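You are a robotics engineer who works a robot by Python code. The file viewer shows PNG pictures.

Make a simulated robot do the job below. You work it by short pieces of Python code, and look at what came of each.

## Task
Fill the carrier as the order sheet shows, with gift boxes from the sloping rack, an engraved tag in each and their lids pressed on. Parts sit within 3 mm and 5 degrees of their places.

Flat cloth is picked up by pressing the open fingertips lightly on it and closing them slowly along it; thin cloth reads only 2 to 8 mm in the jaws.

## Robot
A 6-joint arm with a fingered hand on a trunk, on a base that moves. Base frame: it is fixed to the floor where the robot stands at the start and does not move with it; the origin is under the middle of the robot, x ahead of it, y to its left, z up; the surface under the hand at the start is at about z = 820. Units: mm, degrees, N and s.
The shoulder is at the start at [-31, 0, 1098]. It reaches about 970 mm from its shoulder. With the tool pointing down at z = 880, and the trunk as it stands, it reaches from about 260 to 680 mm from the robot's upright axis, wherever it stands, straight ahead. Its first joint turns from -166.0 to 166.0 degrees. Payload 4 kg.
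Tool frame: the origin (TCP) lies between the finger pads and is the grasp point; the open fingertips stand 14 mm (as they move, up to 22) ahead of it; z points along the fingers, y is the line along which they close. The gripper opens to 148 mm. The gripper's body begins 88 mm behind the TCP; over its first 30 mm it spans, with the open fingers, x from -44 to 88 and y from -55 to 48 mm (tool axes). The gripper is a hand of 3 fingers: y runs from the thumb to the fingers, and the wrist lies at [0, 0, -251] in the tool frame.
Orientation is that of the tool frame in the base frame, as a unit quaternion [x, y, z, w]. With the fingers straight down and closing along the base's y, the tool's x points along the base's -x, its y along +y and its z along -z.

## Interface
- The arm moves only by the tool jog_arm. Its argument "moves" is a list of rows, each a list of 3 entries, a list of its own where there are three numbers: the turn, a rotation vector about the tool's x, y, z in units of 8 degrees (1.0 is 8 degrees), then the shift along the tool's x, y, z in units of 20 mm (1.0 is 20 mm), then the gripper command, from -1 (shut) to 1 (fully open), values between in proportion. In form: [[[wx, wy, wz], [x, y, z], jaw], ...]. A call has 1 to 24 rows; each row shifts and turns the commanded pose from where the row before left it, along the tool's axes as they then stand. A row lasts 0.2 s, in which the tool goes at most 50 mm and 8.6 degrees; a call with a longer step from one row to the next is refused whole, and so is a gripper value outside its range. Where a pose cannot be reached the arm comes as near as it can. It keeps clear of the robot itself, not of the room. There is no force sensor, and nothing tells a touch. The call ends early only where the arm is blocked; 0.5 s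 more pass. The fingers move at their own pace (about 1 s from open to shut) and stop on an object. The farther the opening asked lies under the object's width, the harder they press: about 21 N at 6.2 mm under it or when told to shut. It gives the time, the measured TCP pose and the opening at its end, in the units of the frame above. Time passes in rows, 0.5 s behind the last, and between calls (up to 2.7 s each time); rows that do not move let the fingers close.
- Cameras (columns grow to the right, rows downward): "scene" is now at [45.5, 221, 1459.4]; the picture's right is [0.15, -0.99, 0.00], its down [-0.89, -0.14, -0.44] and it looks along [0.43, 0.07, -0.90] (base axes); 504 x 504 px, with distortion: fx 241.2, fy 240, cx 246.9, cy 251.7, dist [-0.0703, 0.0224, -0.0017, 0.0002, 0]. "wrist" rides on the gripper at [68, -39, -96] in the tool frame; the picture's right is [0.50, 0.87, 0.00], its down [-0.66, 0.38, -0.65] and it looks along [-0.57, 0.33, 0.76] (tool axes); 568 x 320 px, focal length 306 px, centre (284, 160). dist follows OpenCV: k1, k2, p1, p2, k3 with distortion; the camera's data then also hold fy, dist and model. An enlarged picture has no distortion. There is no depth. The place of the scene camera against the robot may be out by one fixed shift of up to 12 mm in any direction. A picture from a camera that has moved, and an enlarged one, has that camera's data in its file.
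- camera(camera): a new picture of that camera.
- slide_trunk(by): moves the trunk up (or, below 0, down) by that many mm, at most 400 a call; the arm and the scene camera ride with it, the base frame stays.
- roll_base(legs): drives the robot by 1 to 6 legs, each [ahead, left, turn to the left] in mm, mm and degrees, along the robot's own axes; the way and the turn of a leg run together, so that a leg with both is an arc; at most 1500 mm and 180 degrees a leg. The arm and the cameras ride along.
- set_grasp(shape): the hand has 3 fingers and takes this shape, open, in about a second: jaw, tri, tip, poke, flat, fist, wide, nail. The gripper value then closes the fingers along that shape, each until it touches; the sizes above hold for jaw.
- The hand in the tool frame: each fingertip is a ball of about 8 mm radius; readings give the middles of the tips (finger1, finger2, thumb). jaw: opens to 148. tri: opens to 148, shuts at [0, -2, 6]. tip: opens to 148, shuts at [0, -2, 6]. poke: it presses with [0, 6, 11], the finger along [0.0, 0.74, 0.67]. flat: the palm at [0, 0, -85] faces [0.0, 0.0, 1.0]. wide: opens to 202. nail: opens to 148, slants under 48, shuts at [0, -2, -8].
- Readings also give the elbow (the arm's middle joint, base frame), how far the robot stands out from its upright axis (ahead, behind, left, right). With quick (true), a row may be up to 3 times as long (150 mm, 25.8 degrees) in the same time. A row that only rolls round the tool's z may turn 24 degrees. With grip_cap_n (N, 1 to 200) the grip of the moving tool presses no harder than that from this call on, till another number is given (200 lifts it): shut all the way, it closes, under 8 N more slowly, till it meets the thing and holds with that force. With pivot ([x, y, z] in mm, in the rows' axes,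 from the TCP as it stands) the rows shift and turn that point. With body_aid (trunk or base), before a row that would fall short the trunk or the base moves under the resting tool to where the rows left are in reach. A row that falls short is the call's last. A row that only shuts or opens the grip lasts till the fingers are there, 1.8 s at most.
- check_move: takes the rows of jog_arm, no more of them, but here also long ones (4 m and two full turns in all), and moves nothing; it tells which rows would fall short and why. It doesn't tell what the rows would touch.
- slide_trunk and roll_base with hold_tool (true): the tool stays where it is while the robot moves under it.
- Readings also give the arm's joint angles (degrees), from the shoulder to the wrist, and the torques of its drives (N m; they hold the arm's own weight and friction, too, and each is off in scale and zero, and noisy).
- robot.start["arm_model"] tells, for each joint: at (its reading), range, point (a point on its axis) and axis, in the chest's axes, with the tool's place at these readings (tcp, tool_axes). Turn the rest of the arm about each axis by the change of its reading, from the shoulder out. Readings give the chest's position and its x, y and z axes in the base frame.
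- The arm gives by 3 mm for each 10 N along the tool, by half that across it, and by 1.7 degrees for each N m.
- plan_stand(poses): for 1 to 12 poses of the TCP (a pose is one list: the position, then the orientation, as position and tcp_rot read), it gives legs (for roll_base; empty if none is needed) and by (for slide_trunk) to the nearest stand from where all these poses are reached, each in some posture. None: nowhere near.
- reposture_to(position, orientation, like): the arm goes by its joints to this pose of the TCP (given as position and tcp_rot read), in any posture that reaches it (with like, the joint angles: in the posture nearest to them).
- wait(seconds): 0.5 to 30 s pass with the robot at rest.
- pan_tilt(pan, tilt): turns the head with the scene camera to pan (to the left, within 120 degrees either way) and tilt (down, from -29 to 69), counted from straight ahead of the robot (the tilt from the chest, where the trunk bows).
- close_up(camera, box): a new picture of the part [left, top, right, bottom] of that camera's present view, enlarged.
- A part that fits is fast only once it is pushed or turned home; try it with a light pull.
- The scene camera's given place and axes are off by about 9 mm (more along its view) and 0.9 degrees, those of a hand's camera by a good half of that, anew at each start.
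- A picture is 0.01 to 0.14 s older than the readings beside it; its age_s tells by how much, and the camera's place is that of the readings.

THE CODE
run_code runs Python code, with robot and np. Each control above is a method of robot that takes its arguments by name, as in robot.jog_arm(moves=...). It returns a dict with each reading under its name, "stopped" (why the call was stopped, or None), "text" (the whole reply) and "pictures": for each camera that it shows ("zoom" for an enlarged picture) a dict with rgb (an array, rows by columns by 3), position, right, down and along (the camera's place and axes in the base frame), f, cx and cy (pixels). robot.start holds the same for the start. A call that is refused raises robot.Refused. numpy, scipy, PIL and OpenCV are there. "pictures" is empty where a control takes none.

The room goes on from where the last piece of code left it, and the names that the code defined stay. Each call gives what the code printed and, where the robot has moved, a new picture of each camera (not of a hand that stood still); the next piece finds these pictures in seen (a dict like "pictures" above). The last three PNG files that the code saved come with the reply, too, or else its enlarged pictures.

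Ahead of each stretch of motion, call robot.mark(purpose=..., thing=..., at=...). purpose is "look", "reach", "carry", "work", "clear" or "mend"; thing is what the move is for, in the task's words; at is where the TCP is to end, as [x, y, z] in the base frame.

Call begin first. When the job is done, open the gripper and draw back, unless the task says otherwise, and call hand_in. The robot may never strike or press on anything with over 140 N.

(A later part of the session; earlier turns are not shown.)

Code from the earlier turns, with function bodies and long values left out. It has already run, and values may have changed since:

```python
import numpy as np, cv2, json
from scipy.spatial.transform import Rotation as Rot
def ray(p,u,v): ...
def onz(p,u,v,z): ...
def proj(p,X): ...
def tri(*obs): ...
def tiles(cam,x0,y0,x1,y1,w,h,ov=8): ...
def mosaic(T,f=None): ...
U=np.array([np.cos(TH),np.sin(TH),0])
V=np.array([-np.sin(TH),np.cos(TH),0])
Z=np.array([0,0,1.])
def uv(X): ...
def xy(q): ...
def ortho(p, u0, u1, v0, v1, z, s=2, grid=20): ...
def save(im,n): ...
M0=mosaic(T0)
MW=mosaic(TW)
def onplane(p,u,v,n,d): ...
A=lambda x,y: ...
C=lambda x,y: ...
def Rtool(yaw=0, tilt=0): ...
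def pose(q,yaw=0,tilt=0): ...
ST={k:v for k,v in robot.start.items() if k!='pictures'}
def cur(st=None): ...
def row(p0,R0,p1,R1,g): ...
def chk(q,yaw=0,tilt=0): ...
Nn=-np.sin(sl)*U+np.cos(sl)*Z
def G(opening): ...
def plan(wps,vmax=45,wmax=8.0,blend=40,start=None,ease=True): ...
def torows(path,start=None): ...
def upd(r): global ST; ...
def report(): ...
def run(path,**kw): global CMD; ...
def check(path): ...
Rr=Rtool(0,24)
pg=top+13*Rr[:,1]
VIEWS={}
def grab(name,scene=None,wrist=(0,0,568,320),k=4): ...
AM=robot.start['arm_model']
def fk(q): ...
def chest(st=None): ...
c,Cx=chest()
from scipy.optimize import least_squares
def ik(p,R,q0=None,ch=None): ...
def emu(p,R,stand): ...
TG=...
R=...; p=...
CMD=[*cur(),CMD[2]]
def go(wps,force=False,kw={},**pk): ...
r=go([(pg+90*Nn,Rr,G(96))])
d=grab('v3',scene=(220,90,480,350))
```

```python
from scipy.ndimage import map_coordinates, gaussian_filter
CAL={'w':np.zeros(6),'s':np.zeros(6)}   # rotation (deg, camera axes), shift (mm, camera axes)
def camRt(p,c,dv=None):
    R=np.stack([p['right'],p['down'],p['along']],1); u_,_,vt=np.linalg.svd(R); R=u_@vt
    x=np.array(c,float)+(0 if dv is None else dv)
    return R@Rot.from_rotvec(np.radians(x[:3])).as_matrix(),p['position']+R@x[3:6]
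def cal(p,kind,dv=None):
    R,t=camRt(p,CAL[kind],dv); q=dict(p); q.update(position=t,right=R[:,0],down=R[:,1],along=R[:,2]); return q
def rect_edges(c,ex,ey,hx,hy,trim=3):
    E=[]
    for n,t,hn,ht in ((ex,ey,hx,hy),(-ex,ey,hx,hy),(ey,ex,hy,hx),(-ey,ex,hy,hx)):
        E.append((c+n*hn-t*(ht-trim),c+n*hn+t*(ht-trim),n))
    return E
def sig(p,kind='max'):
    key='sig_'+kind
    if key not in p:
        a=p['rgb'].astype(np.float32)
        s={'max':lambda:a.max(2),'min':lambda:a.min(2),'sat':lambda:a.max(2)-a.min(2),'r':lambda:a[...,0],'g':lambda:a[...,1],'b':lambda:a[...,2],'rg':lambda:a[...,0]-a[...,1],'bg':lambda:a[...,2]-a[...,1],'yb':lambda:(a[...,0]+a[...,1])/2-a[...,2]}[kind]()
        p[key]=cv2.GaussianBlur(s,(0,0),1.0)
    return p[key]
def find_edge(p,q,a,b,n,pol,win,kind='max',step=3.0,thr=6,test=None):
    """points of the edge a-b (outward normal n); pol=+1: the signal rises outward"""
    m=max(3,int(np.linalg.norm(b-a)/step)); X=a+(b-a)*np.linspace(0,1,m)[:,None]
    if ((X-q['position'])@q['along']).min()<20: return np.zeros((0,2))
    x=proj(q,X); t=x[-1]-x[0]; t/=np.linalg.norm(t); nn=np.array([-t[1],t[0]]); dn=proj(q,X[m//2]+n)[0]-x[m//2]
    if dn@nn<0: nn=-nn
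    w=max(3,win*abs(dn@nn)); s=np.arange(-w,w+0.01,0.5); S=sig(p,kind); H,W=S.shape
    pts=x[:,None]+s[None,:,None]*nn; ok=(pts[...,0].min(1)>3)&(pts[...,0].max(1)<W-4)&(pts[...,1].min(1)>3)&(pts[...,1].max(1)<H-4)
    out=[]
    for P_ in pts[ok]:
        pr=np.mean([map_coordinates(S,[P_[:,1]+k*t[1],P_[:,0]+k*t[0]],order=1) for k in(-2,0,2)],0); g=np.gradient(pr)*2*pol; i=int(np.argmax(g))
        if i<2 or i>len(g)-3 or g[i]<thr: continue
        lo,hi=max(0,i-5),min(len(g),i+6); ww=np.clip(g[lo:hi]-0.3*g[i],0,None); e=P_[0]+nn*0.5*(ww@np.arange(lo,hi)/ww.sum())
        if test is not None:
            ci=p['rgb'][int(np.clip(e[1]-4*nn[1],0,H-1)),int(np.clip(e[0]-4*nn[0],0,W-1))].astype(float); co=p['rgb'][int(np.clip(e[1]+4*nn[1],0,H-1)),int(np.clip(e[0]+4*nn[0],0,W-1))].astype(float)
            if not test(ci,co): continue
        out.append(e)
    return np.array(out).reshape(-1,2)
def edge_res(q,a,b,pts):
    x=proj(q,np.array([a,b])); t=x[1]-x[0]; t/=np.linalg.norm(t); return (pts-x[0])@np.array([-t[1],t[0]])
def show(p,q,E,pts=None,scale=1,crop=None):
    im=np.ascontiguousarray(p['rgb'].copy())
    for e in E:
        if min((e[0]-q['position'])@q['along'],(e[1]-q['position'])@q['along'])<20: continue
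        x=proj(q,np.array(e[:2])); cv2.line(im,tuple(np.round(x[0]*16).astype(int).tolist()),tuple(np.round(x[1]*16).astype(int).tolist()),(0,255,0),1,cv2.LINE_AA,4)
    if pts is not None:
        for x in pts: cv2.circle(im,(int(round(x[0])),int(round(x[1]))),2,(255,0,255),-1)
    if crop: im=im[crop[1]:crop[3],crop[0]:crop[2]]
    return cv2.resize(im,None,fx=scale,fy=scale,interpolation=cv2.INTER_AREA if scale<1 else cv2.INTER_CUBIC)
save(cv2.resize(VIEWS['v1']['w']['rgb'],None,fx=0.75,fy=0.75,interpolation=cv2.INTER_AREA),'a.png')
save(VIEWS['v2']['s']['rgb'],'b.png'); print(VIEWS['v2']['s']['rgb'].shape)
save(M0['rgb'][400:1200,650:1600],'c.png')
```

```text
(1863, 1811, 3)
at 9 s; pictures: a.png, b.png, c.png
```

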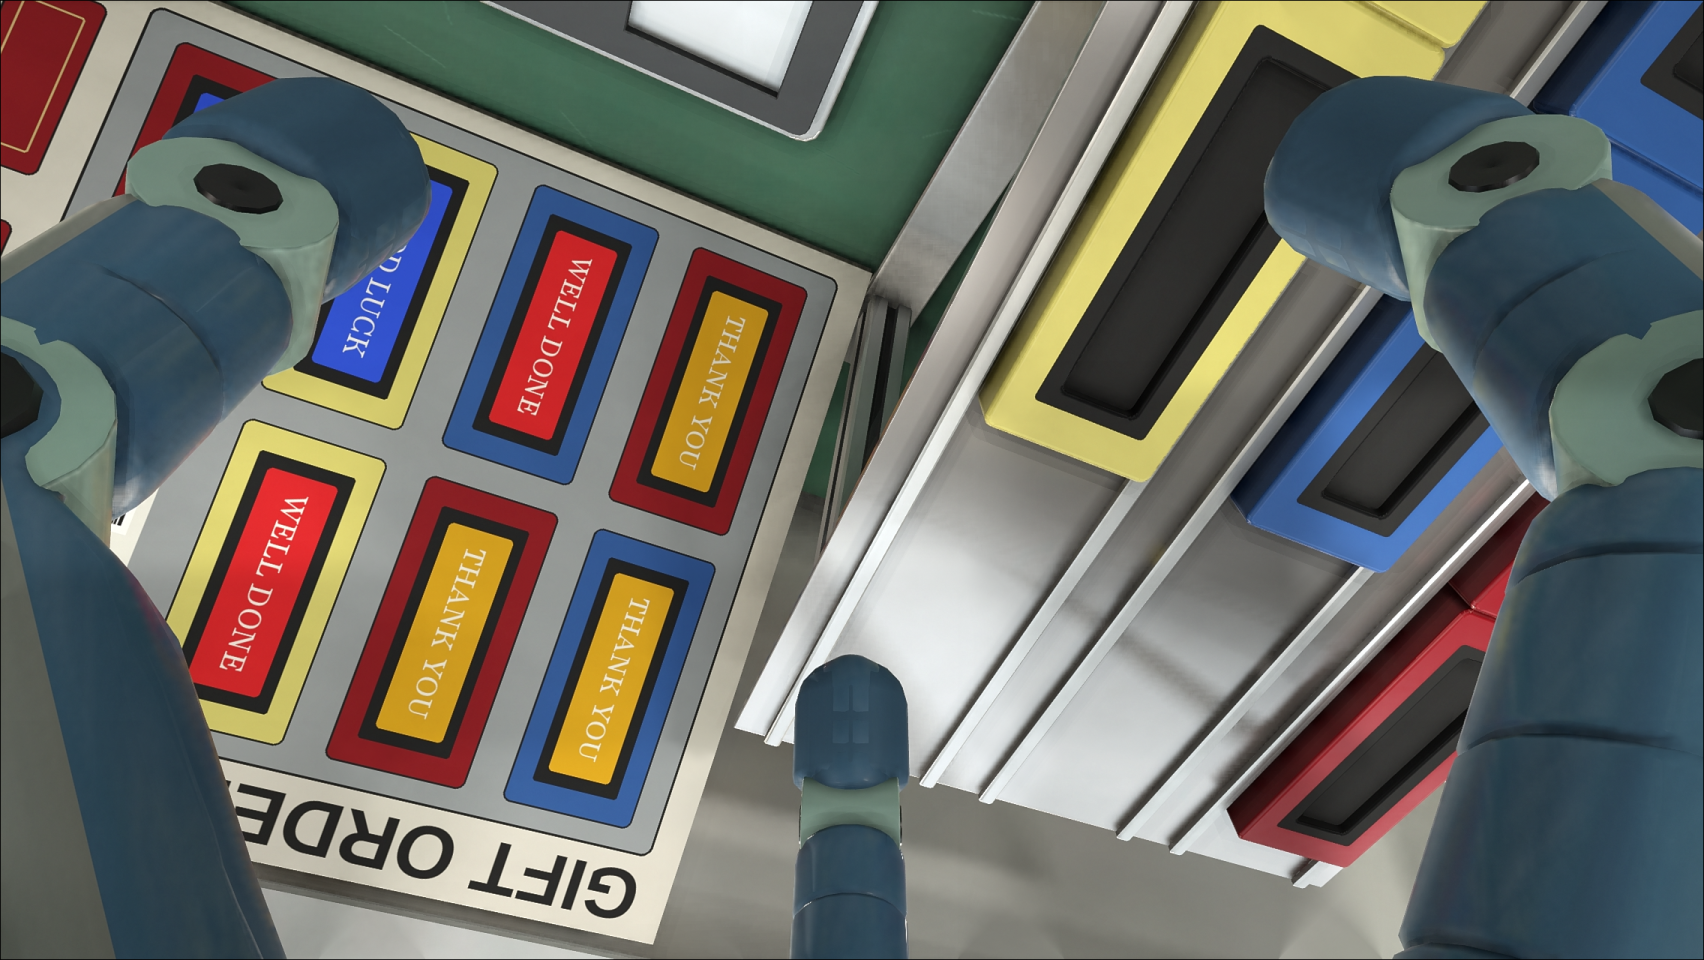

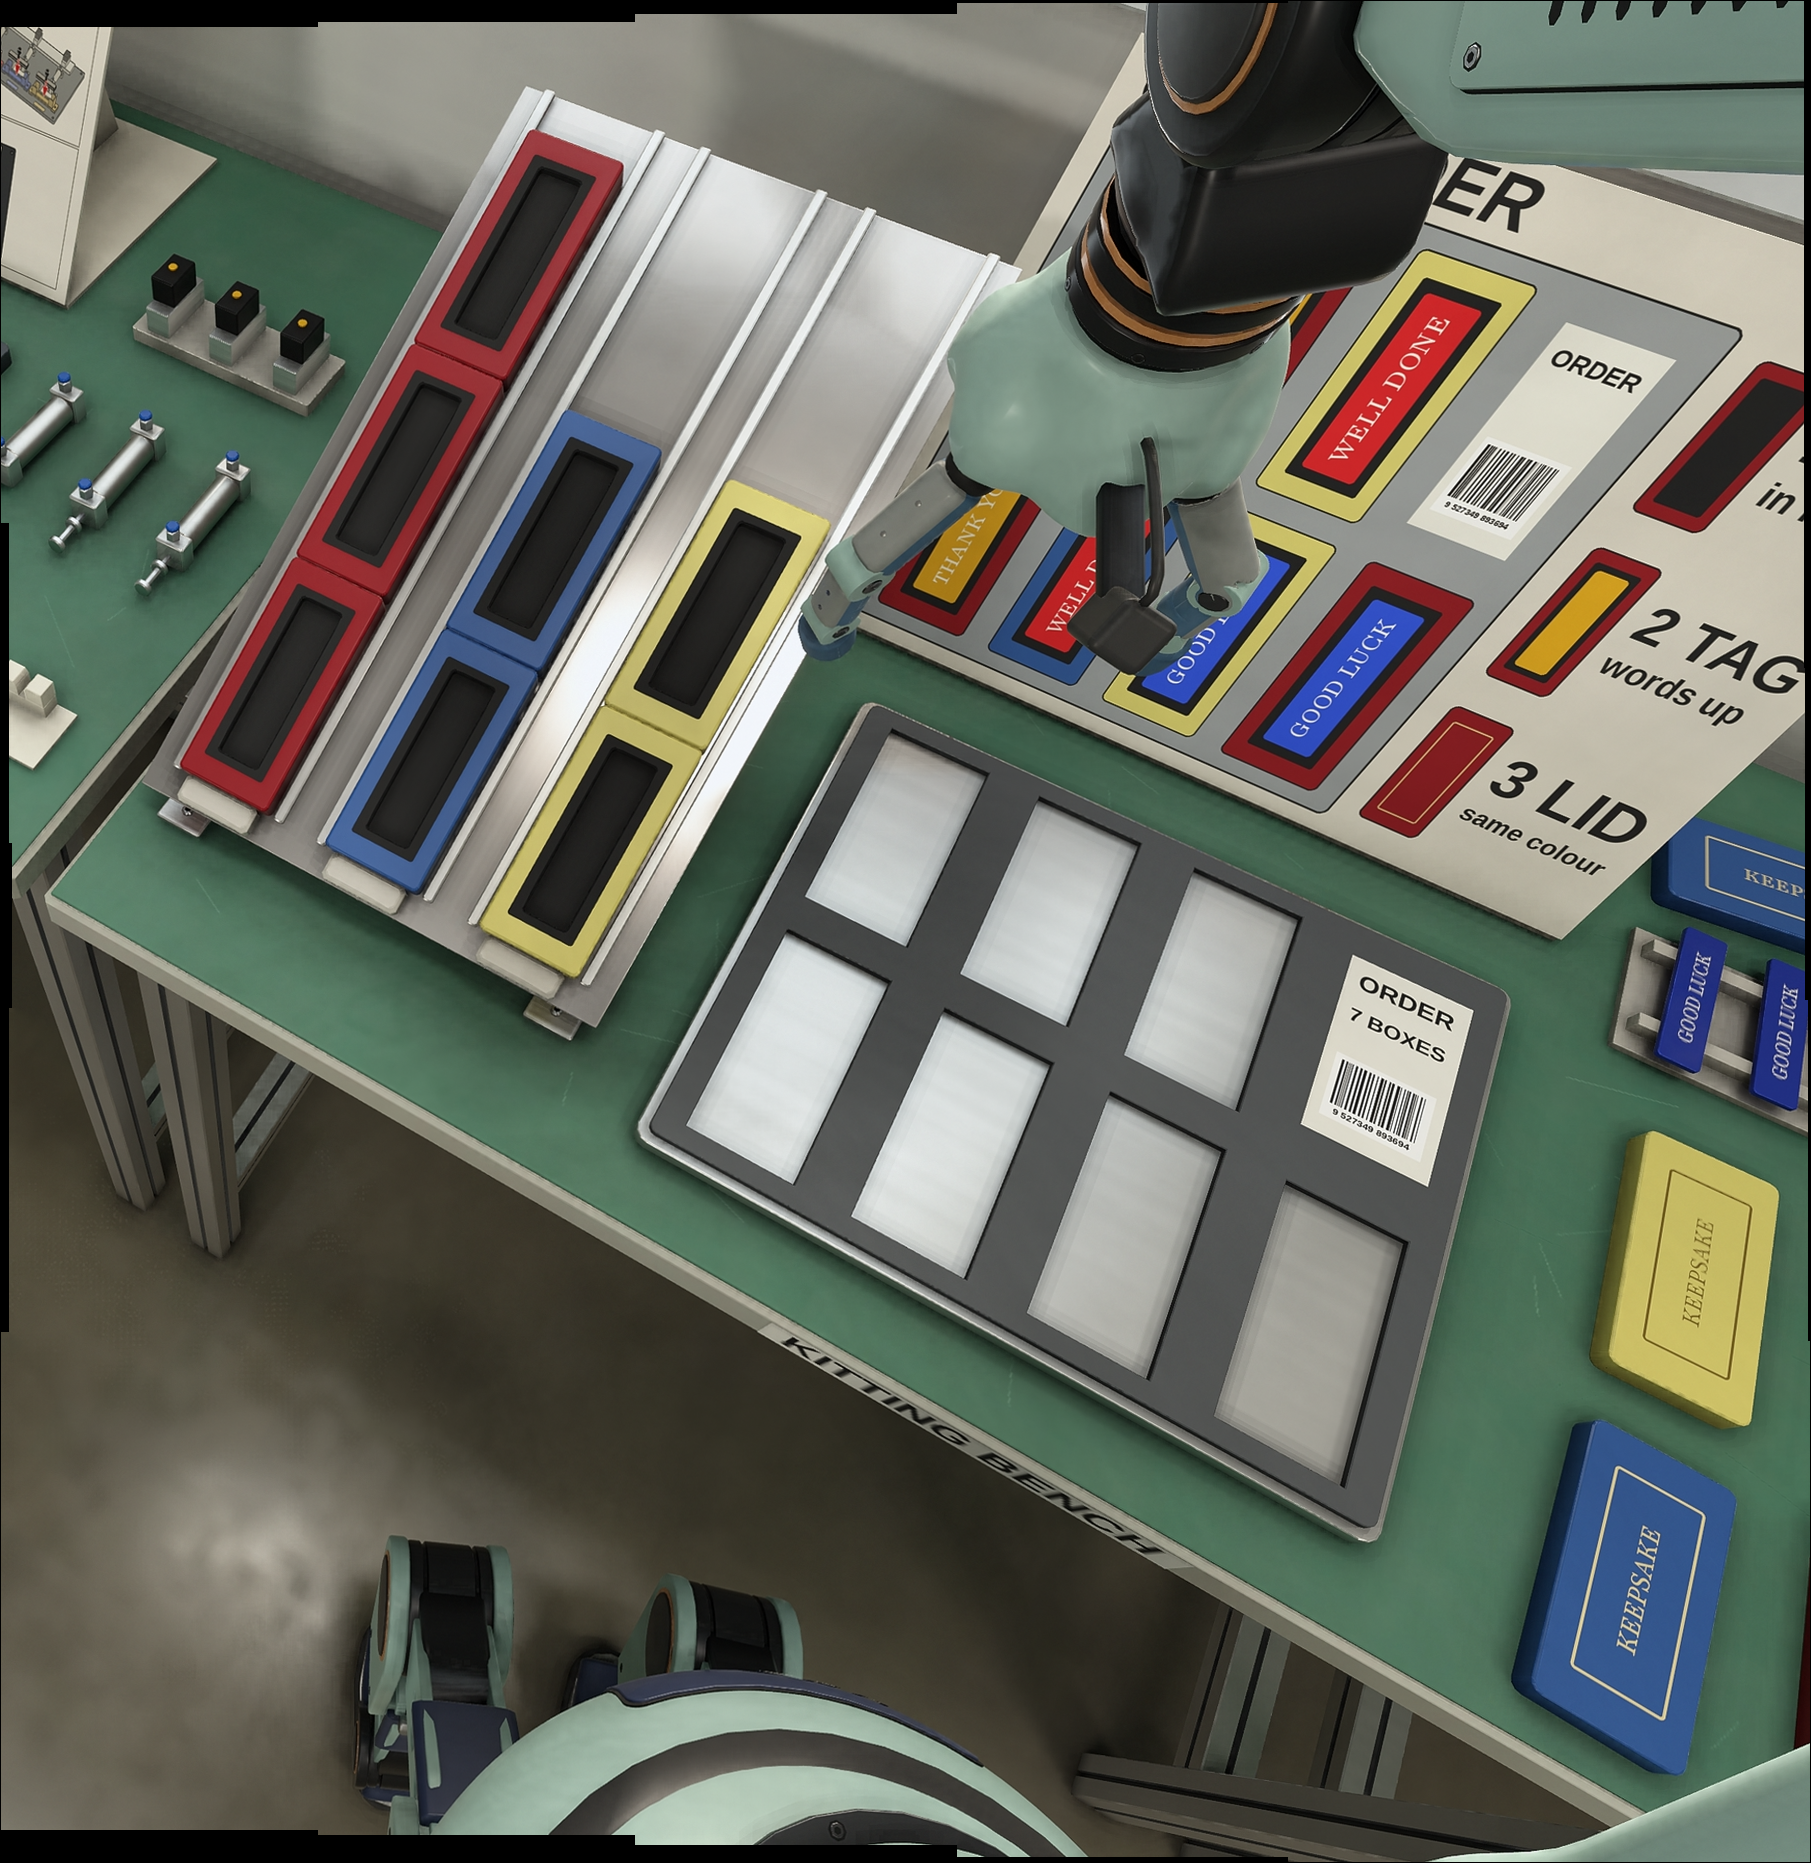

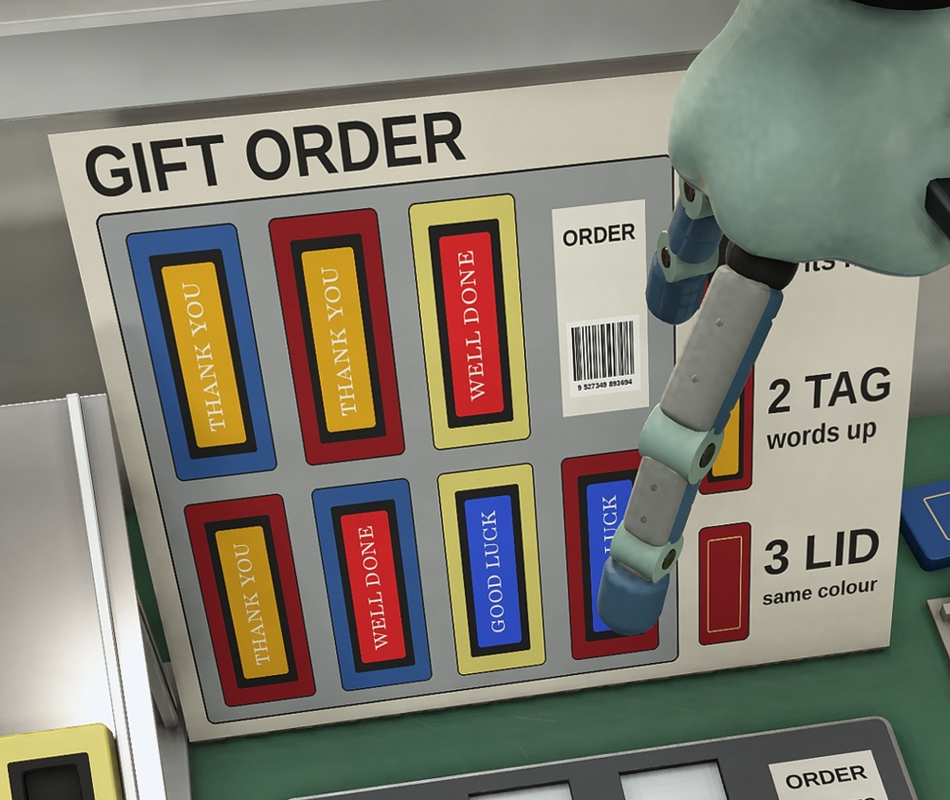

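```python
OBS=[]
def add(view,kind,tf,pts):
    for k,q in pts.items(): OBS.append((view,kind,k,np.array(tf(*q),float)))
add('v0','s',lambda x,y:(x+650,y+400),dict(S1TL=(161,266),S1TR=(213,261),S1BR=(246,444),S1BL=(199,448),S5TL=(340,513),S5TR=(387,508),S5BR=(405,659),S5BL=(360,663),S3TL=(438,235),S3TR=(491,230),S3BR=(504,413),S3BL=(454,417),N3FL=(619,772),N3FR=(718,760)))
add('v0','s',A,dict(y2TL=(607,462),y2TR=(688,452),y2BR=(720,677),y2BL=(639,688),b2TL=(400,491),b2TR=(482,481),b2BR=(515,707),b2BL=(433,718),r3TL=(150,236),r3TR=(234,226),r3BR=(264,451),r3BL=(181,462),r1TL=(229,806),r1TR=(312,795),r1BR=(343,1029),r1BL=(258,1041)))
add('v0','w',C,dict(S1BL=(1209,652),S1BR=(1157,645),S1TR=(1157,839),S1TL=(1213,844),S5BL=(1081,384),S5BR=(1030,377),S5TR=(1022,539),S5TL=(1074,545),N1FL=(1215,228),N1FR=(1098,204),N3FL=(853,155),N3FR=(725,130)))
add('v1','w',C,dict(S1BL=(675,584),S1BR=(616,571),S1TR=(548,773),S1TL=(610,786),S5BL=(620,250),S5BR=(558,228),S5TR=(488,421),S5TL=(550,441),S3BL=(338,487),S3BR=(269,466),S3TL=(257,699),y2TR=(1034,398),y2TL=(1143,441),y2BR=(1259,23),b2TR=(1296,501),b2TL=(1388,537),r3TR=(1277,823),r3TL=(1349,847),N1FL=(779,97),N1FR=(625,29)))
add('v3','w',C,dict(S1BL=(325,483),S1BR=(245,458),S1TL=(237,687),S5BL=(268,84),S5BR=(188,47),S5TR=(92,268),y2TR=(574,336),y2TL=(716,398),b2TR=(905,483),b2TL=(1016,532),b2BR=(1176,148),r3TR=(932,799),r3TL=(1004,826),r3BR=(1114,649),r3BL=(1197,683)))
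add('v2','s',lambda x,y:(x,y),dict(S3TL=(1427,292),S3TR=(1484,308),S3BR=(1355,487),S3BL=(1301,468),y2TL=(736,507),y2TR=(802,539),y2BR=(698,719),y2BL=(631,684),b2TL=(571,435),b2TR=(634,466),b2BR=(535,642),b2BL=(472,609),r3TL=(535,153),r3TR=(596,181),r3BR=(501,347),r3BL=(440,317),r1TL=(298,584),r1TR=(356,615),r1BR=(262,783),r1BL=(203,751),N1FL=(892,730),N1FR=(989,773),N3FL=(1195,869),N3FR=(1302,915)))
names=sorted({o[2] for o in OBS}); X0=np.array([tri(*[(VIEWS[v][k],*q) for v,k,n,q in OBS if n==nm])[0] for nm in names])
vk=sorted({(o[0],o[1]) for o in OBS})
def f(x):
    cw,cs=x[:6],x[6:12]; dv=x[12:12+6*len(vk)].reshape(-1,6); X=x[12+6*len(vk):].reshape(-1,3); res=[]
    for i,(v,k) in enumerate(vk):
        CAL[k]=cw if k=='w' else cs; q=cal(VIEWS[v][k],k,dv[i]); oo=[o for o in OBS if o[:2]==(v,k)]
        res.append(((proj(q,X[[names.index(o[2]) for o in oo]])-np.array([o[3] for o in oo]))/1.5).ravel())
    res+= [cw/np.array([.3]*3+[3]*3),cs/np.array([.55]*3+[8]*3),(dv/np.array([.05]*3+[.4]*3)).ravel()]
    return np.concatenate(res)
s=least_squares(f,np.concatenate([np.zeros(12+6*len(vk)),X0.ravel()]),loss='soft_l1'); f(s.x)
np.set_printoptions(precision=2)
cov=np.linalg.inv(s.jac.T@s.jac); print('rms',np.sqrt(np.mean(s.fun**2)),CAL,np.sqrt(np.diag(cov))[:12]); print(vk,s.x[12:12+6*len(vk)].reshape(-1,6))
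PX=dict(zip(names,s.x[12+6*len(vk):].reshape(-1,3)))
for n in names: print(n,uv(PX[n]))
```

```text
rms 0.8581937124364026 {'w': array([ 0.09, -0.45, -0.03,  4.16,  1.43,  6.35]), 's': array([ 0.29,  0.27,  0.13, -2.92, -9.67, -1.94])} [0.2  0.22 0.2  3.08 2.57 2.21 0.18 0.16 0.25 2.28 2.69 2.82]
[('v0', 's'), ('v0', 'w'), ('v1', 'w'), ('v2', 's'), ('v3', 'w')] [[ 0.    0.01  0.01  0.1  -0.06  0.05]
 [-0.    0.02  0.    0.22 -0.    0.23]
 [ 0.02 -0.08 -0.01 -0.21  0.07 -0.68]
 [ 0.   -0.01 -0.01 -0.11  0.05 -0.06]
 [-0.02  0.02  0.01  0.04 -0.04  0.22]]
N1FL [533.52 231.91 833.34]
N1FR [533.87 174.48 832.97]
N3FL [533.    59.22 833.07]
N3FR [533.35   2.39 832.5 ]
S1BL [681.91 259.14 961.2 ]
S1BR [679.65 232.83 963.07]
S1TL [ 724.31  259.19 1034.32]
S1TR [ 724.98  233.74 1034.49]
S3BL [681.77 124.61 961.1 ]
S3BR [682.37  99.25 960.5 ]
S3TL [ 724.42  124.19 1033.5 ]
S3TR [ 725.97   99.08 1033.14]
S5BL [617.32 193.43 852.91]
S5BR [618.77 167.46 852.22]
S5TL [661.05 192.24 924.77]
S5TR [661.81 166.8  924.2 ]
b2BL [406.96 446.98 923.79]
b2BR [405.67 410.77 924.27]
b2TL [499.22 446.54 965.47]
b2TR [498.58 410.45 965.76]
r1BL [291.41 538.43 870.92]
r1BR [288.96 500.22 875.06]
r1TL [386.17 538.71 909.45]
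r1TR [384.3  502.27 910.94]
r3BL [522.61 536.8  976.14]
r3BR [521.82 501.41 976.67]
r3TL [ 613.35  534.67 1019.27]
r3TR [ 613.81  500.23 1017.76]
y2BL [405.65 357.32 925.04]
y2BR [406.55 321.37 922.05]
y2TL [499.19 356.32 965.14]
y2TR [498.83 320.43 965.23]
at 9 s; pictures: none, as the robot has not moved
```

```python
def rz(a): return Rot.from_rotvec([0,0,np.radians(a)]).as_matrix()
PAR=dict(cu=394.,cv=203.,cz=833.,cyaw=0.,pu=150.,pv=85.5,nw=57.,nl=128.,nd=4.,lu=147.,lv=-255.,lw=60.,ll=108.,
         ryaw=0.,rsl=24.,rz0=944.5,iw=36.,il=101.,
         su=703.,sv=246.,sz=998.,syaw=0.,ssl=59.,spx=67.3,spy=127.,sw=25.5,sl_=84.5)
PAR['cu']=319.5; PAR['cv']=203.
for k,(s_,t_) in dict(y1=(-126,339),y2=(0,339),b1=(-126,429),b2=(0,429),r1=(-126,519),r2=(0,519),r3=(126,519)).items():
    PAR[k+'s']=float(s_);PAR[k+'t']=float(t_);PAR[k+'a']=0.
NEST={1:(1,0),2:(1,1),3:(1,2),4:(0,0),5:(0,1),6:(0,2),7:(0,3)}
def nest(P,i):
    R=rz(P['cyaw']); a,b=NEST[i]; return xy([P['cu'],P['cv'],P['cz']])+R@(U*a*P['pu']-V*b*P['pv']),R@U,R@V
def rackframe(P):
    R=rz(P['ryaw']); a=np.radians(P['rsl']); return R@(np.cos(a)*U+np.sin(a)*Z),R@V,R@(-np.sin(a)*U+np.cos(a)*Z)
def rackbox(P,k):
    S_,T_,N_=rackframe(P); c=xy([452.5,430,P['rz0']])+S_*P[k+'s']+T_*(P[k+'t']-430); a=np.radians(P[k+'a'])
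    return c,S_*np.cos(a)+T_*np.sin(a),T_*np.cos(a)-S_*np.sin(a),N_
dark_in=lambda ci,co: ci.max()<95 and ci.max()-ci.min()<22 and co.max()-co.min()>55 and co.max()>105
white_in=lambda ci,co: ci.min()>105 and ci.max()-ci.min()<35 and co.max()<115 and co.max()-co.min()<22
col_in=lambda ci,co: ci.max()-ci.min()>90 and co.max()<85 and co.max()-co.min()<35
def model(P,obj,campos):
    if obj[0]=='N':
        c,ex,ey=nest(P,int(obj[1])); E=[]
        for a,b,n in rect_edges(c,ex,ey,P['nl']/2,P['nw']/2,5):
            dz=-Z*P['nd'] if (campos-a)@n<0 else 0*Z
            E.append((a+dz,b+dz,n,-1,white_in))
        return E
    if obj=='L':
        c,ex,ey=nest(P,4); return [(*e,-1,white_in) for e in rect_edges(c+ex*P['lu']+ey*P['lv'],ex,ey,P['ll']/2,P['lw']/2,3)]
    if obj[0]=='S':
        a,b=NEST[int(obj[1])]; R=rz(P['syaw']); t=np.radians(P['ssl']); ex=R@(np.cos(t)*U+np.sin(t)*Z); ey=R@V
        c=xy([P['su'],P['sv'],P['sz']])+ex*(a-1)*P['spy']-ey*b*P['spx']
        return [(*e,-1,col_in) for e in rect_edges(c,ex,ey,P['sl_']/2,P['sw']/2,4)]
    if obj[0] in 'ybr':
        c,ex,ey,_=rackbox(P,obj); return [(*e,+1,dark_in) for e in rect_edges(c,ex,ey,P['il']/2,P['iw']/2,4)]
    return EXTRA[obj](P,campos)
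EXTRA={}
DV={}; USE={}; MEAS={}
ALLS=['N%d'%i for i in range(1,8)]+['L']+['S%d'%i for i in range(1,8)]
BOXES=['y1','y2','b1','b2','r1','r2','r3']
for vk_ in [('v0','s'),('v0','w'),('v1','w'),('v2','s'),('v2','w'),('v3','w'),('v3','s')]: USE[vk_]=ALLS+BOXES; DV[vk_]=np.zeros(6)
def vcam(key): return cal(VIEWS[key[0]][key[1]],key[1],DV.get(key))
def measure(key,win,objs=None):
    p=VIEWS[key[0]][key[1]]; q=vcam(key); M=[m for m in MEAS.get(key,[]) if objs is not None and m[0] not in objs]
    for obj in (objs or USE[key]):
        for j,e in enumerate(model(PAR,obj,q['position'])):
            a,b,n,pol,test=e[:5]
            pts=find_edge(p,q,a,b,n,pol,win,test=test,step=4,kind=e[5] if len(e)>5 else 'max')
            if len(pts)>=3:
                # keep the points that agree with one straight line, and sum them up in a few
                r=edge_res(q,a,b,pts); t=np.linalg.norm(pts-pts[0],axis=1); keep=np.abs(r-np.median(r))<max(3,4*np.median(np.abs(r-np.median(r))))
                for _ in range(2):
                    if keep.sum()<3: break
                    k_=np.polyfit(t[keep],r[keep],1); keep=np.abs(r-np.polyval(k_,t))<1.2
                if keep.sum()>=3:
                    pts=pts[keep]; M.append((obj,j,np.array([c.mean(0) for c in np.array_split(pts,3 if len(pts)>8 else 2)])))
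    MEAS[key]=M
def resid(key,P):
    q=vcam(key); out=[]; cache={}
    M=[m for m in MEAS[key] if m[0] in USE[key]]
    if not M: return np.zeros(0)
    for obj,j,pts in M:
        if obj not in cache: cache[obj]=model(P,obj,q['position'])
    ends=proj(q,np.array([cache[o][j][k] for o,j,_ in M for k in(0,1)])).reshape(-1,2,2)
    for (o,j,pts),x in zip(M,ends):
        t=x[1]-x[0]; t/=np.linalg.norm(t); out.append((pts-x[0])@np.array([-t[1],t[0]]))
    return np.concatenate(out)
PRIOR={}
def solve(keys,free,fitcal=True,fitdv=True,sw=(.08,.5),ss=(.05,.4),sigpx=0.7,verbose=True):
    free=list(free); n=len(free); cal0={k:v.copy() for k,v in CAL.items()}
    x0=np.concatenate([[PAR[k] for k in free]]+([CAL['w'],CAL['s']] if fitcal else [])+([DV[k] for k in keys] if fitdv else [])); P0_=dict(PAR)
    def setx(x):
        PAR.update(zip(free,map(float,x[:n]))); i=n
        if fitcal: CAL['w']=x[i:i+6].copy();CAL['s']=x[i+6:i+12].copy(); i+=12
        if fitdv:
            for k in keys: DV[k]=x[i:i+6].copy(); i+=6
    def f(x):
        setx(x); res=[resid(k,PAR)/sigpx for k in keys]
        res.append(np.array([(PAR[k]-PRIOR[k][0])/PRIOR[k][1] if k in PRIOR else (PAR[k]-P0_[k])/30 for k in free]))
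        if fitcal: res+=[CAL['w']/np.array([.3]*3+[1.5,3,3]),CAL['s']/np.array([.55]*3+[8]*3)]
        if fitdv: res+=[DV[k]/np.repeat(sw if k[1]=='w' else ss,3) for k in keys]
        return np.concatenate(res)
    nimg=sum(len(resid(k,PAR)) for k in keys)
    def rho(z):
        r=np.stack([z,np.ones_like(z),np.zeros_like(z)]); t=1+z[:nimg]/4; r[0,:nimg]=4*np.log(t); r[1,:nimg]=1/t; r[2,:nimg]=-0.25/t**2; return r
    s=least_squares(f,x0,loss='linear' if False else rho,x_scale='jac',max_nfev=25); setx(s.x)
    sd=np.sqrt(np.abs(np.diag(np.linalg.pinv(s.jac.T@s.jac))))
    if verbose:
        print(' '.join('%s=%.2f(%.2f)'%(k,PAR[k],e) for k,e in zip(free,sd)))
        if fitcal: print('CAL',CAL,sd[n:n+12])
        for k in keys:
            r=resid(k,PAR); print(k,len(r),'rms %.2f med %.2f'%(np.sqrt(np.mean(r**2)),np.median(np.abs(r))) if len(r) else '',DV[k] if fitdv else '')
    return s
import time
keys=list(USE); t0=time.time()
for k in keys: measure(k,3.0)
s=solve(keys,list(PAR),sigpx=3,fitdv=False); print(time.time()-t0)
```

```text
cu=318.68(0.88) cv=202.93(1.00) cz=833.01(1.71) cyaw=-0.14(0.15) pu=152.12(0.48) pv=86.01(0.20) nw=57.05(0.38) nl=128.94(0.73) nd=3.84(1.13) lu=150.61(13.43) lv=-255.00(30.00) lw=60.00(30.00) ll=106.20(26.83) ryaw=1.49(0.55) rsl=23.92(0.26) rz0=947.28(1.60) iw=35.87(0.19) il=101.76(0.33) su=704.66(1.42) sv=246.46(1.78) sz=998.12(1.36) syaw=-0.36(0.19) ssl=59.86(0.28) spx=67.36(0.12) spy=126.27(0.28) sw=25.46(0.17) sl_=83.48(0.23) y1s=-129.51(1.27) y1t=341.65(1.57) y1a=-1.46(0.87) y2s=-2.63(1.30) y2t=337.91(1.35) y2a=-1.47(0.61) b1s=-127.41(1.11) b1t=431.18(1.61) b1a=-1.67(0.70) b2s=-0.48(1.28) b2t=427.93(1.48) b2a=-1.66(0.64) r1s=-124.93(1.57) r1t=520.77(1.65) r1a=-1.20(0.83) r2s=1.57(1.61) r2t=517.72(1.68) r2a=-1.32(0.79) r3s=128.21(1.75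) r3t=514.42(2.34) r3a=-1.45(0.74)
CAL {'w': array([ 0.19, -0.35, -0.02,  3.37,  3.42,  5.72]), 's': array([  0.3 ,   0.23,   0.13,  -1.95, -10.36,  -2.49])} [0.12 0.12 0.1  1.2  1.81 0.9  0.1  0.07 0.11 0.96 1.47 1.73]
('v0', 's') 221 rms 0.41 med 0.22 
('v0', 'w') 93 rms 0.82 med 0.44 
('v1', 'w') 87 rms 3.00 med 2.26 
('v2', 's') 185 rms 0.70 med 0.46 
('v2', 'w') 94 rms 2.89 med 3.05 
('v3', 'w') 56 rms 1.09 med 0.93 
('v3', 's') 198 rms 0.71 med 0.44 
15.71880555152893
at 9 s; pictures: none, as the robot has not moved
```

```python
PAR['lv']=-257.5;PAR['lu']=152;PAR['lw']=61;PAR['ll']=111
for k in keys: measure(k,2.0)
s=solve(keys,list(PAR),sigpx=1.0)
def overlay(key,scale=0.75,crop=None,objs=None):
    q=vcam(key); E=[e for o in (objs or USE[key]) for e in model(PAR,o,q['position'])]
    return show(VIEWS[key[0]][key[1]],q,E,[x for m in MEAS.get(key,[]) for x in m[2]],scale,crop)
save(overlay(('v3','w'),0.6),'a.png')
```

```text
cu=317.18(1.13) cv=200.25(1.23) cz=833.98(1.99) cyaw=-0.23(0.15) pu=151.48(0.39) pv=85.71(0.20) nw=56.86(0.18) nl=128.43(0.38) nd=3.87(0.34) lu=151.93(0.41) lv=-257.40(0.61) lw=59.99(0.23) ll=109.68(0.38) ryaw=-0.13(0.26) rsl=23.95(0.10) rz0=946.93(2.20) iw=35.73(0.10) il=101.43(0.25) su=700.51(1.80) sv=242.84(2.04) sz=998.83(1.88) syaw=-0.28(0.16) ssl=59.95(0.12) spx=66.91(0.16) spy=125.57(0.31) sw=25.24(0.08) sl_=83.06(0.21) y1s=-127.90(1.40) y1t=335.34(1.70) y1a=-0.08(0.30) y2s=-1.49(1.53) y2t=335.03(1.63) y2a=-0.11(0.22) b1s=-127.74(1.39) b1t=424.88(1.83) b1a=-0.10(0.26) b2s=-1.32(1.55) b2t=424.64(1.76) b2a=-0.11(0.24) r1s=-127.56(1.47) r1t=514.45(1.96) r1a=-0.04(0.29) r2s=-1.21(1.61) r2t=514.22(1.91) r2a=-0.12(0.28) r3s=125.21(1.80) r3t=513.99(1.96) r3a=-0.10(0.25)
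CAL {'w': array([ 0.4 , -0.75, -0.09,  3.54,  2.48,  4.88]), 's': array([ 0.21,  0.39,  0.23, -1.33, -9.98, -1.21])} [0.09 0.12 0.1  1.13 1.69 1.48 0.07 0.07 0.14 0.93 1.25 1.98]
('v0', 's') 231 rms 0.18 med 0.12 [ 0.02  0.01 -0.02  0.25 -0.28  0.22]
('v0', 'w') 103 rms 0.22 med 0.16 [-0.03  0.08 -0.    0.57  0.05  0.5 ]
('v1', 'w') 90 rms 0.19 med 0.12 [ 0.11 -0.12 -0.04 -0.02  0.24 -1.07]
('v2', 's') 200 rms 0.15 med 0.10 [-0.01  0.01  0.03  0.01  0.14 -0.1 ]
('v2', 'w') 93 rms 0.15 med 0.07 [-0.06  0.04  0.06  0.32  0.31  0.09]
('v3', 'w') 58 rms 0.18 med 0.14 [ 0.   -0.05 -0.03 -0.49 -0.52  0.61]
('v3', 's') 213 rms 0.15 med 0.10 [-0.01 -0.02 -0.01 -0.27  0.11 -0.13]
at 9 s; pictures: a.png
```

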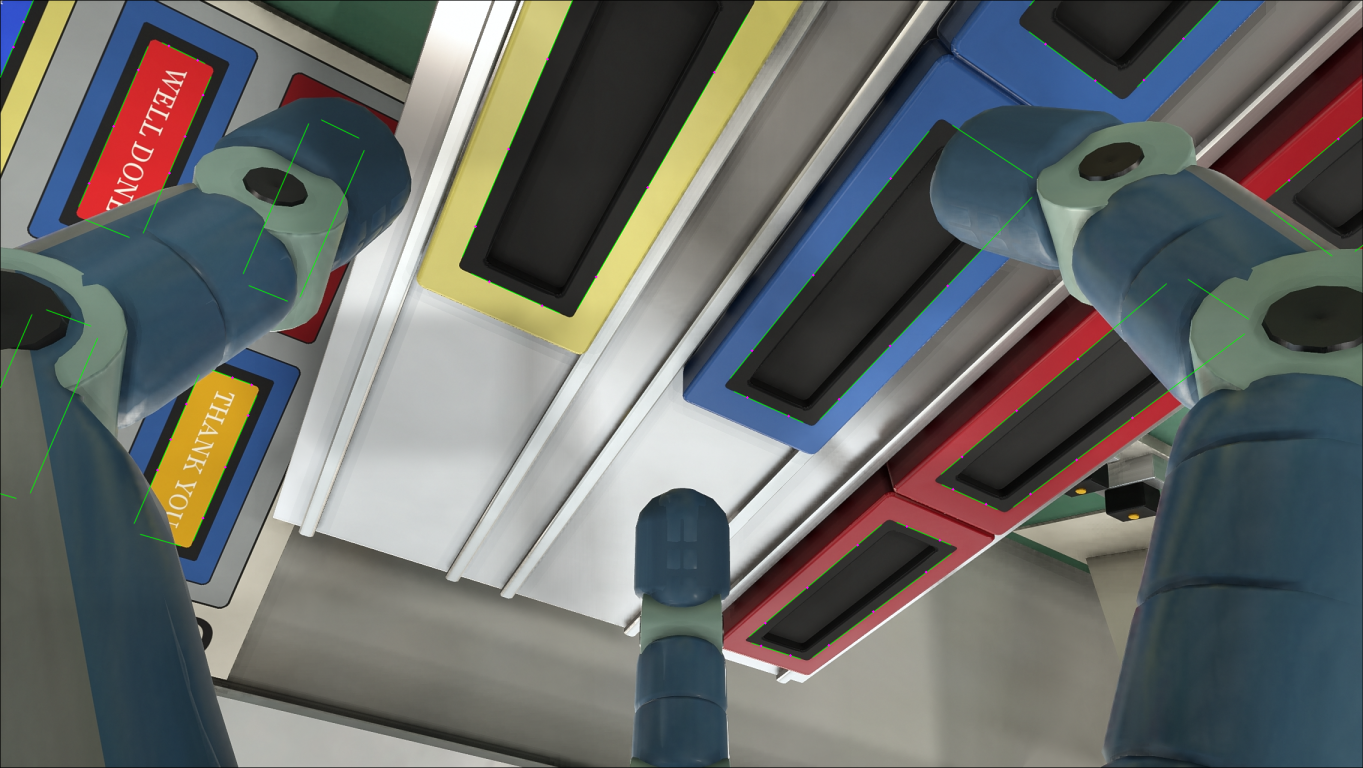

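```python
def toolcam(v,c=None):
    p=VIEWS[v]['w']; st=VIEWS[v]['st']; p0,R0=cur(st); R,t=camRt(p,CAL['w'] if c is None else c)
    q=dict(p); Rt=R0.T@R; q.update(position=R0.T@(t-p0),right=Rt[:,0],down=Rt[:,1],along=Rt[:,2]); return q
for v in ['v0','v1','v2','v3']:
    q=toolcam(v,np.zeros(6)); print(v,q['position'],np.round(q['right'],4).tolist(),np.round(q['along'],4).tolist(),VIEWS[v]['st']['fingertips'])
def drawtips(v,cs):
    im=VIEWS[v]['w']['rgb'].copy()
    for c,col in zip(cs,[(255,255,0),(255,0,255)]):
        q=toolcam(v,c)
        for t in VIEWS[v]['st']['fingertips']:
            t=np.array(t); d=t-q['position']; D=np.linalg.norm(d); d/=D; a=np.cross(d,[0,0,1]);a/=np.linalg.norm(a);b=np.cross(d,a)
            ph=np.linspace(0,2*np.pi,60)[:,None]; x=proj(q,t+8*(np.cos(ph)*a+np.sin(ph)*b)); cv2.polylines(im,[np.round(x).astype(np.int32)],True,col,2)
    return im
save(cv2.resize(drawtips('v3',[np.zeros(6),CAL['w']]),None,fx=.6,fy=.6,interpolation=cv2.INTER_AREA),'a.png')
save(cv2.resize(drawtips('v2',[np.zeros(6),CAL['w']]),None,fx=.6,fy=.6,interpolation=cv2.INTER_AREA),'b.png')
```

```text
v0 [ 67.9 -39.5 -96.9] [0.4991, 0.8665, -0.0015] [-0.5665, 0.3276, 0.7561] [[70.6, 41.3, 6.1], [-70.3, 40.4, 5.7], [0.2, -82.4, 6.2]]
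v1 [ 67.38 -38.98 -96.67] [0.5012, 0.8653, -0.0027] [-0.5656, 0.33, 0.7557] [[54.6, 30.9, 6.9], [-55.1, 31.1, 6.3], [-0.5, -65.5, 6.2]]
v2 [ 68.76 -39.92 -96.47] [0.4999, 0.8661, 0.0004] [-0.5675, 0.3272, 0.7556] [[55.2, 32.0, 5.4], [-55.6, 32.1, 5.6], [1.0, -64.3, 5.8]]
v3 [ 66.7 -39.3 -97.5] [0.5003, 0.8658, -0.0006] [-0.5659, 0.3275, 0.7567] [[44.9, 26.0, 5.9], [-44.8, 25.6, 6.1], [-0.1, -54.9, 5.9]]
at 9 s; pictures: a.png, b.png
```

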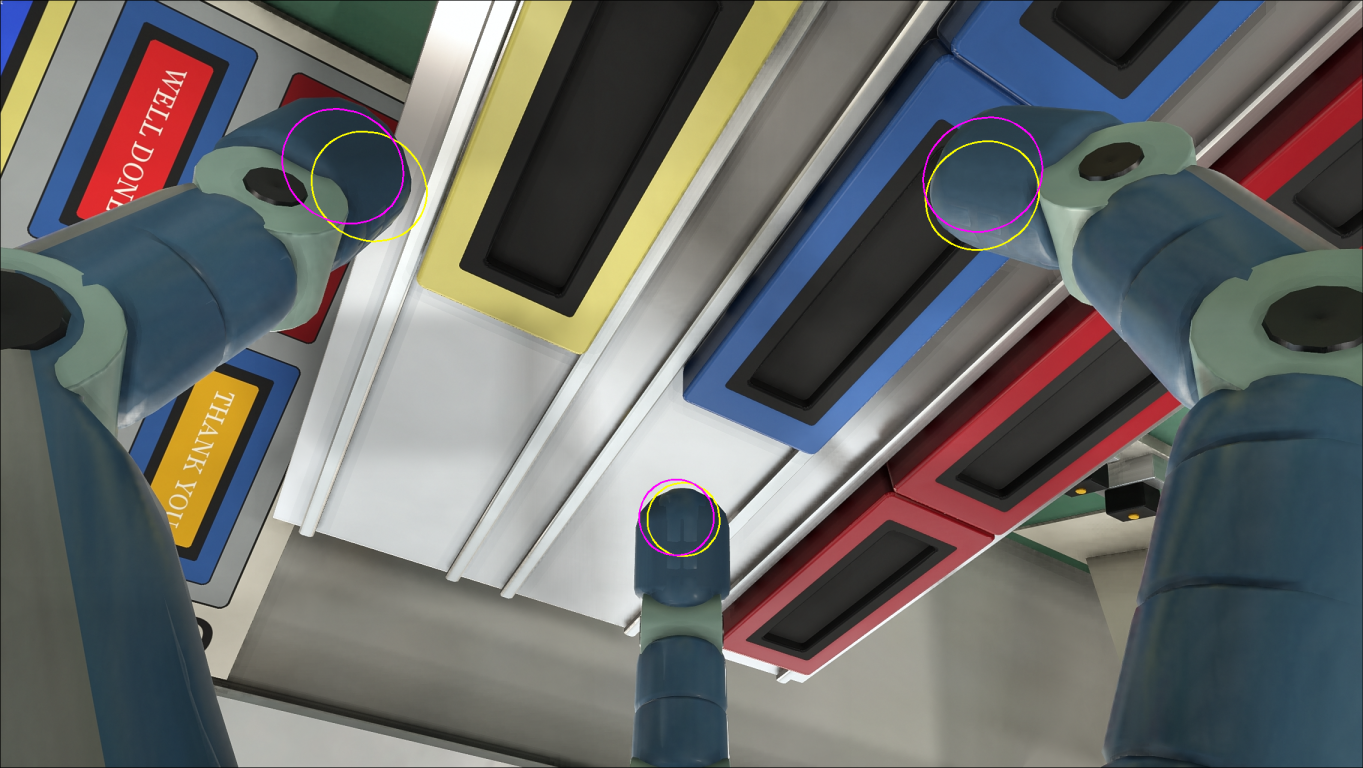

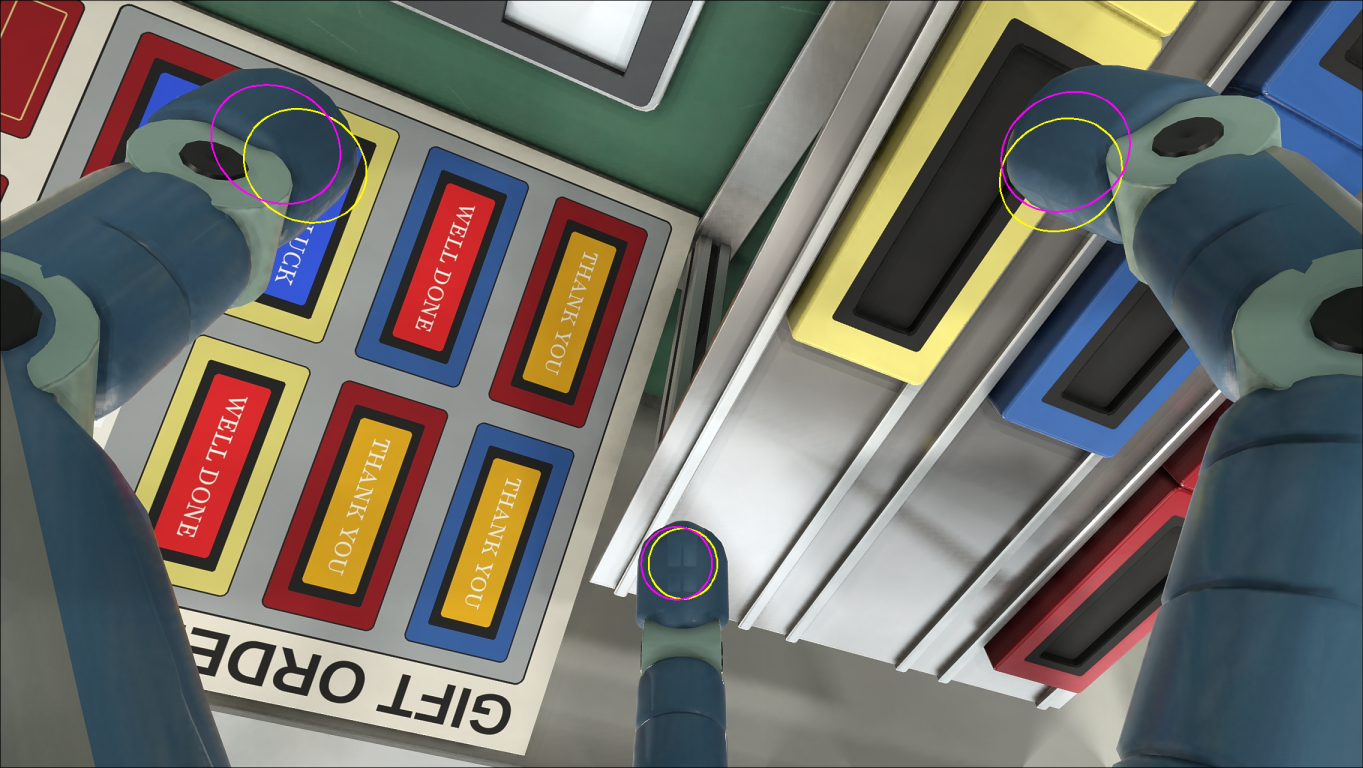

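```python
def planeview(p,c,ex,ey,hx,hy,s=6,grid=10):
    xs=hx-np.arange(int(2*hx*s))/s; ys=hy-np.arange(int(2*hy*s))/s
    XX,YY=np.meshgrid(xs,ys,indexing='ij'); m=proj(p,(c+XX[...,None]*ex+YY[...,None]*ey).reshape(-1,3)).reshape(*XX.shape,2).astype(np.float32)
    im=cv2.remap(p['rgb'],m[...,0],m[...,1],cv2.INTER_CUBIC)
    if grid:
        for a in np.arange(-np.floor(hx/grid)*grid,hx,grid):
            y=int(round((hx-a)*s)); cv2.line(im,(0,y),(6,y),(0,255,0),1); cv2.putText(im,str(int(a)),(8,y+4),0,0.35,(0,255,0),1)
        for b in np.arange(-np.floor(hy/grid)*grid,hy,grid):
            x=int(round((hy-b)*s)); cv2.line(im,(x,0),(x,6),(0,255,0),1); cv2.putText(im,str(int(b)),(x-8,18),0,0.35,(0,255,0),1)
    return im
c,ex,ey,n=rackbox(PAR,'y2'); cb=rackbox(PAR,'b2')[0]
ims=[planeview(vcam(('v3','w')),c,ex,ey,80,45),planeview(vcam(('v2','w')),c,ex,ey,80,45),planeview(vcam(('v3','w')),cb,ex,ey,80,45)]
save(np.hstack(ims),'a.png')
# side face of the blue box
save(np.vstack([planeview(vcam((v,'w')),cb-27*ey-15*n,n,ex,30,85) for v in('v2','v3')]),'b.png')
q3=vcam(('v3','w'));q1=vcam(('v1','w'))
for nm,a,b in [('rack corner',(342,647),(735,727)),('rail top end',(384,669),(773,744)),('rail2',(566,725),(927,786))]:
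    X,e=tri((q3,*C(*a)),(q1,*C(*b))); print(nm,uv(X),e,'s,t,n rel box top',[(X-c)@k for k in(ex,ey,n)])
```

```text
rack corner [ 656.7   288.12 1020.96] [0.1, 0.1] s,t,n rel box top [np.float64(218.5482034705751), np.float64(-46.017923893316684), np.float64(-15.37024100809603)]
rail top end [ 655.03  303.15 1024.01] [0.1, 0.1] s,t,n rel box top [np.float64(218.20654354573105), np.float64(-30.992640688064277), np.float64(-11.891703931413417)]
rail2 [ 656.03  367.   1023.89] [0.0, 0.0] s,t,n rel box top [np.float64(218.81211886752772), np.float64(32.860056219037496), np.float64(-12.349215870409909)]
at 9 s; pictures: a.png, b.png
```

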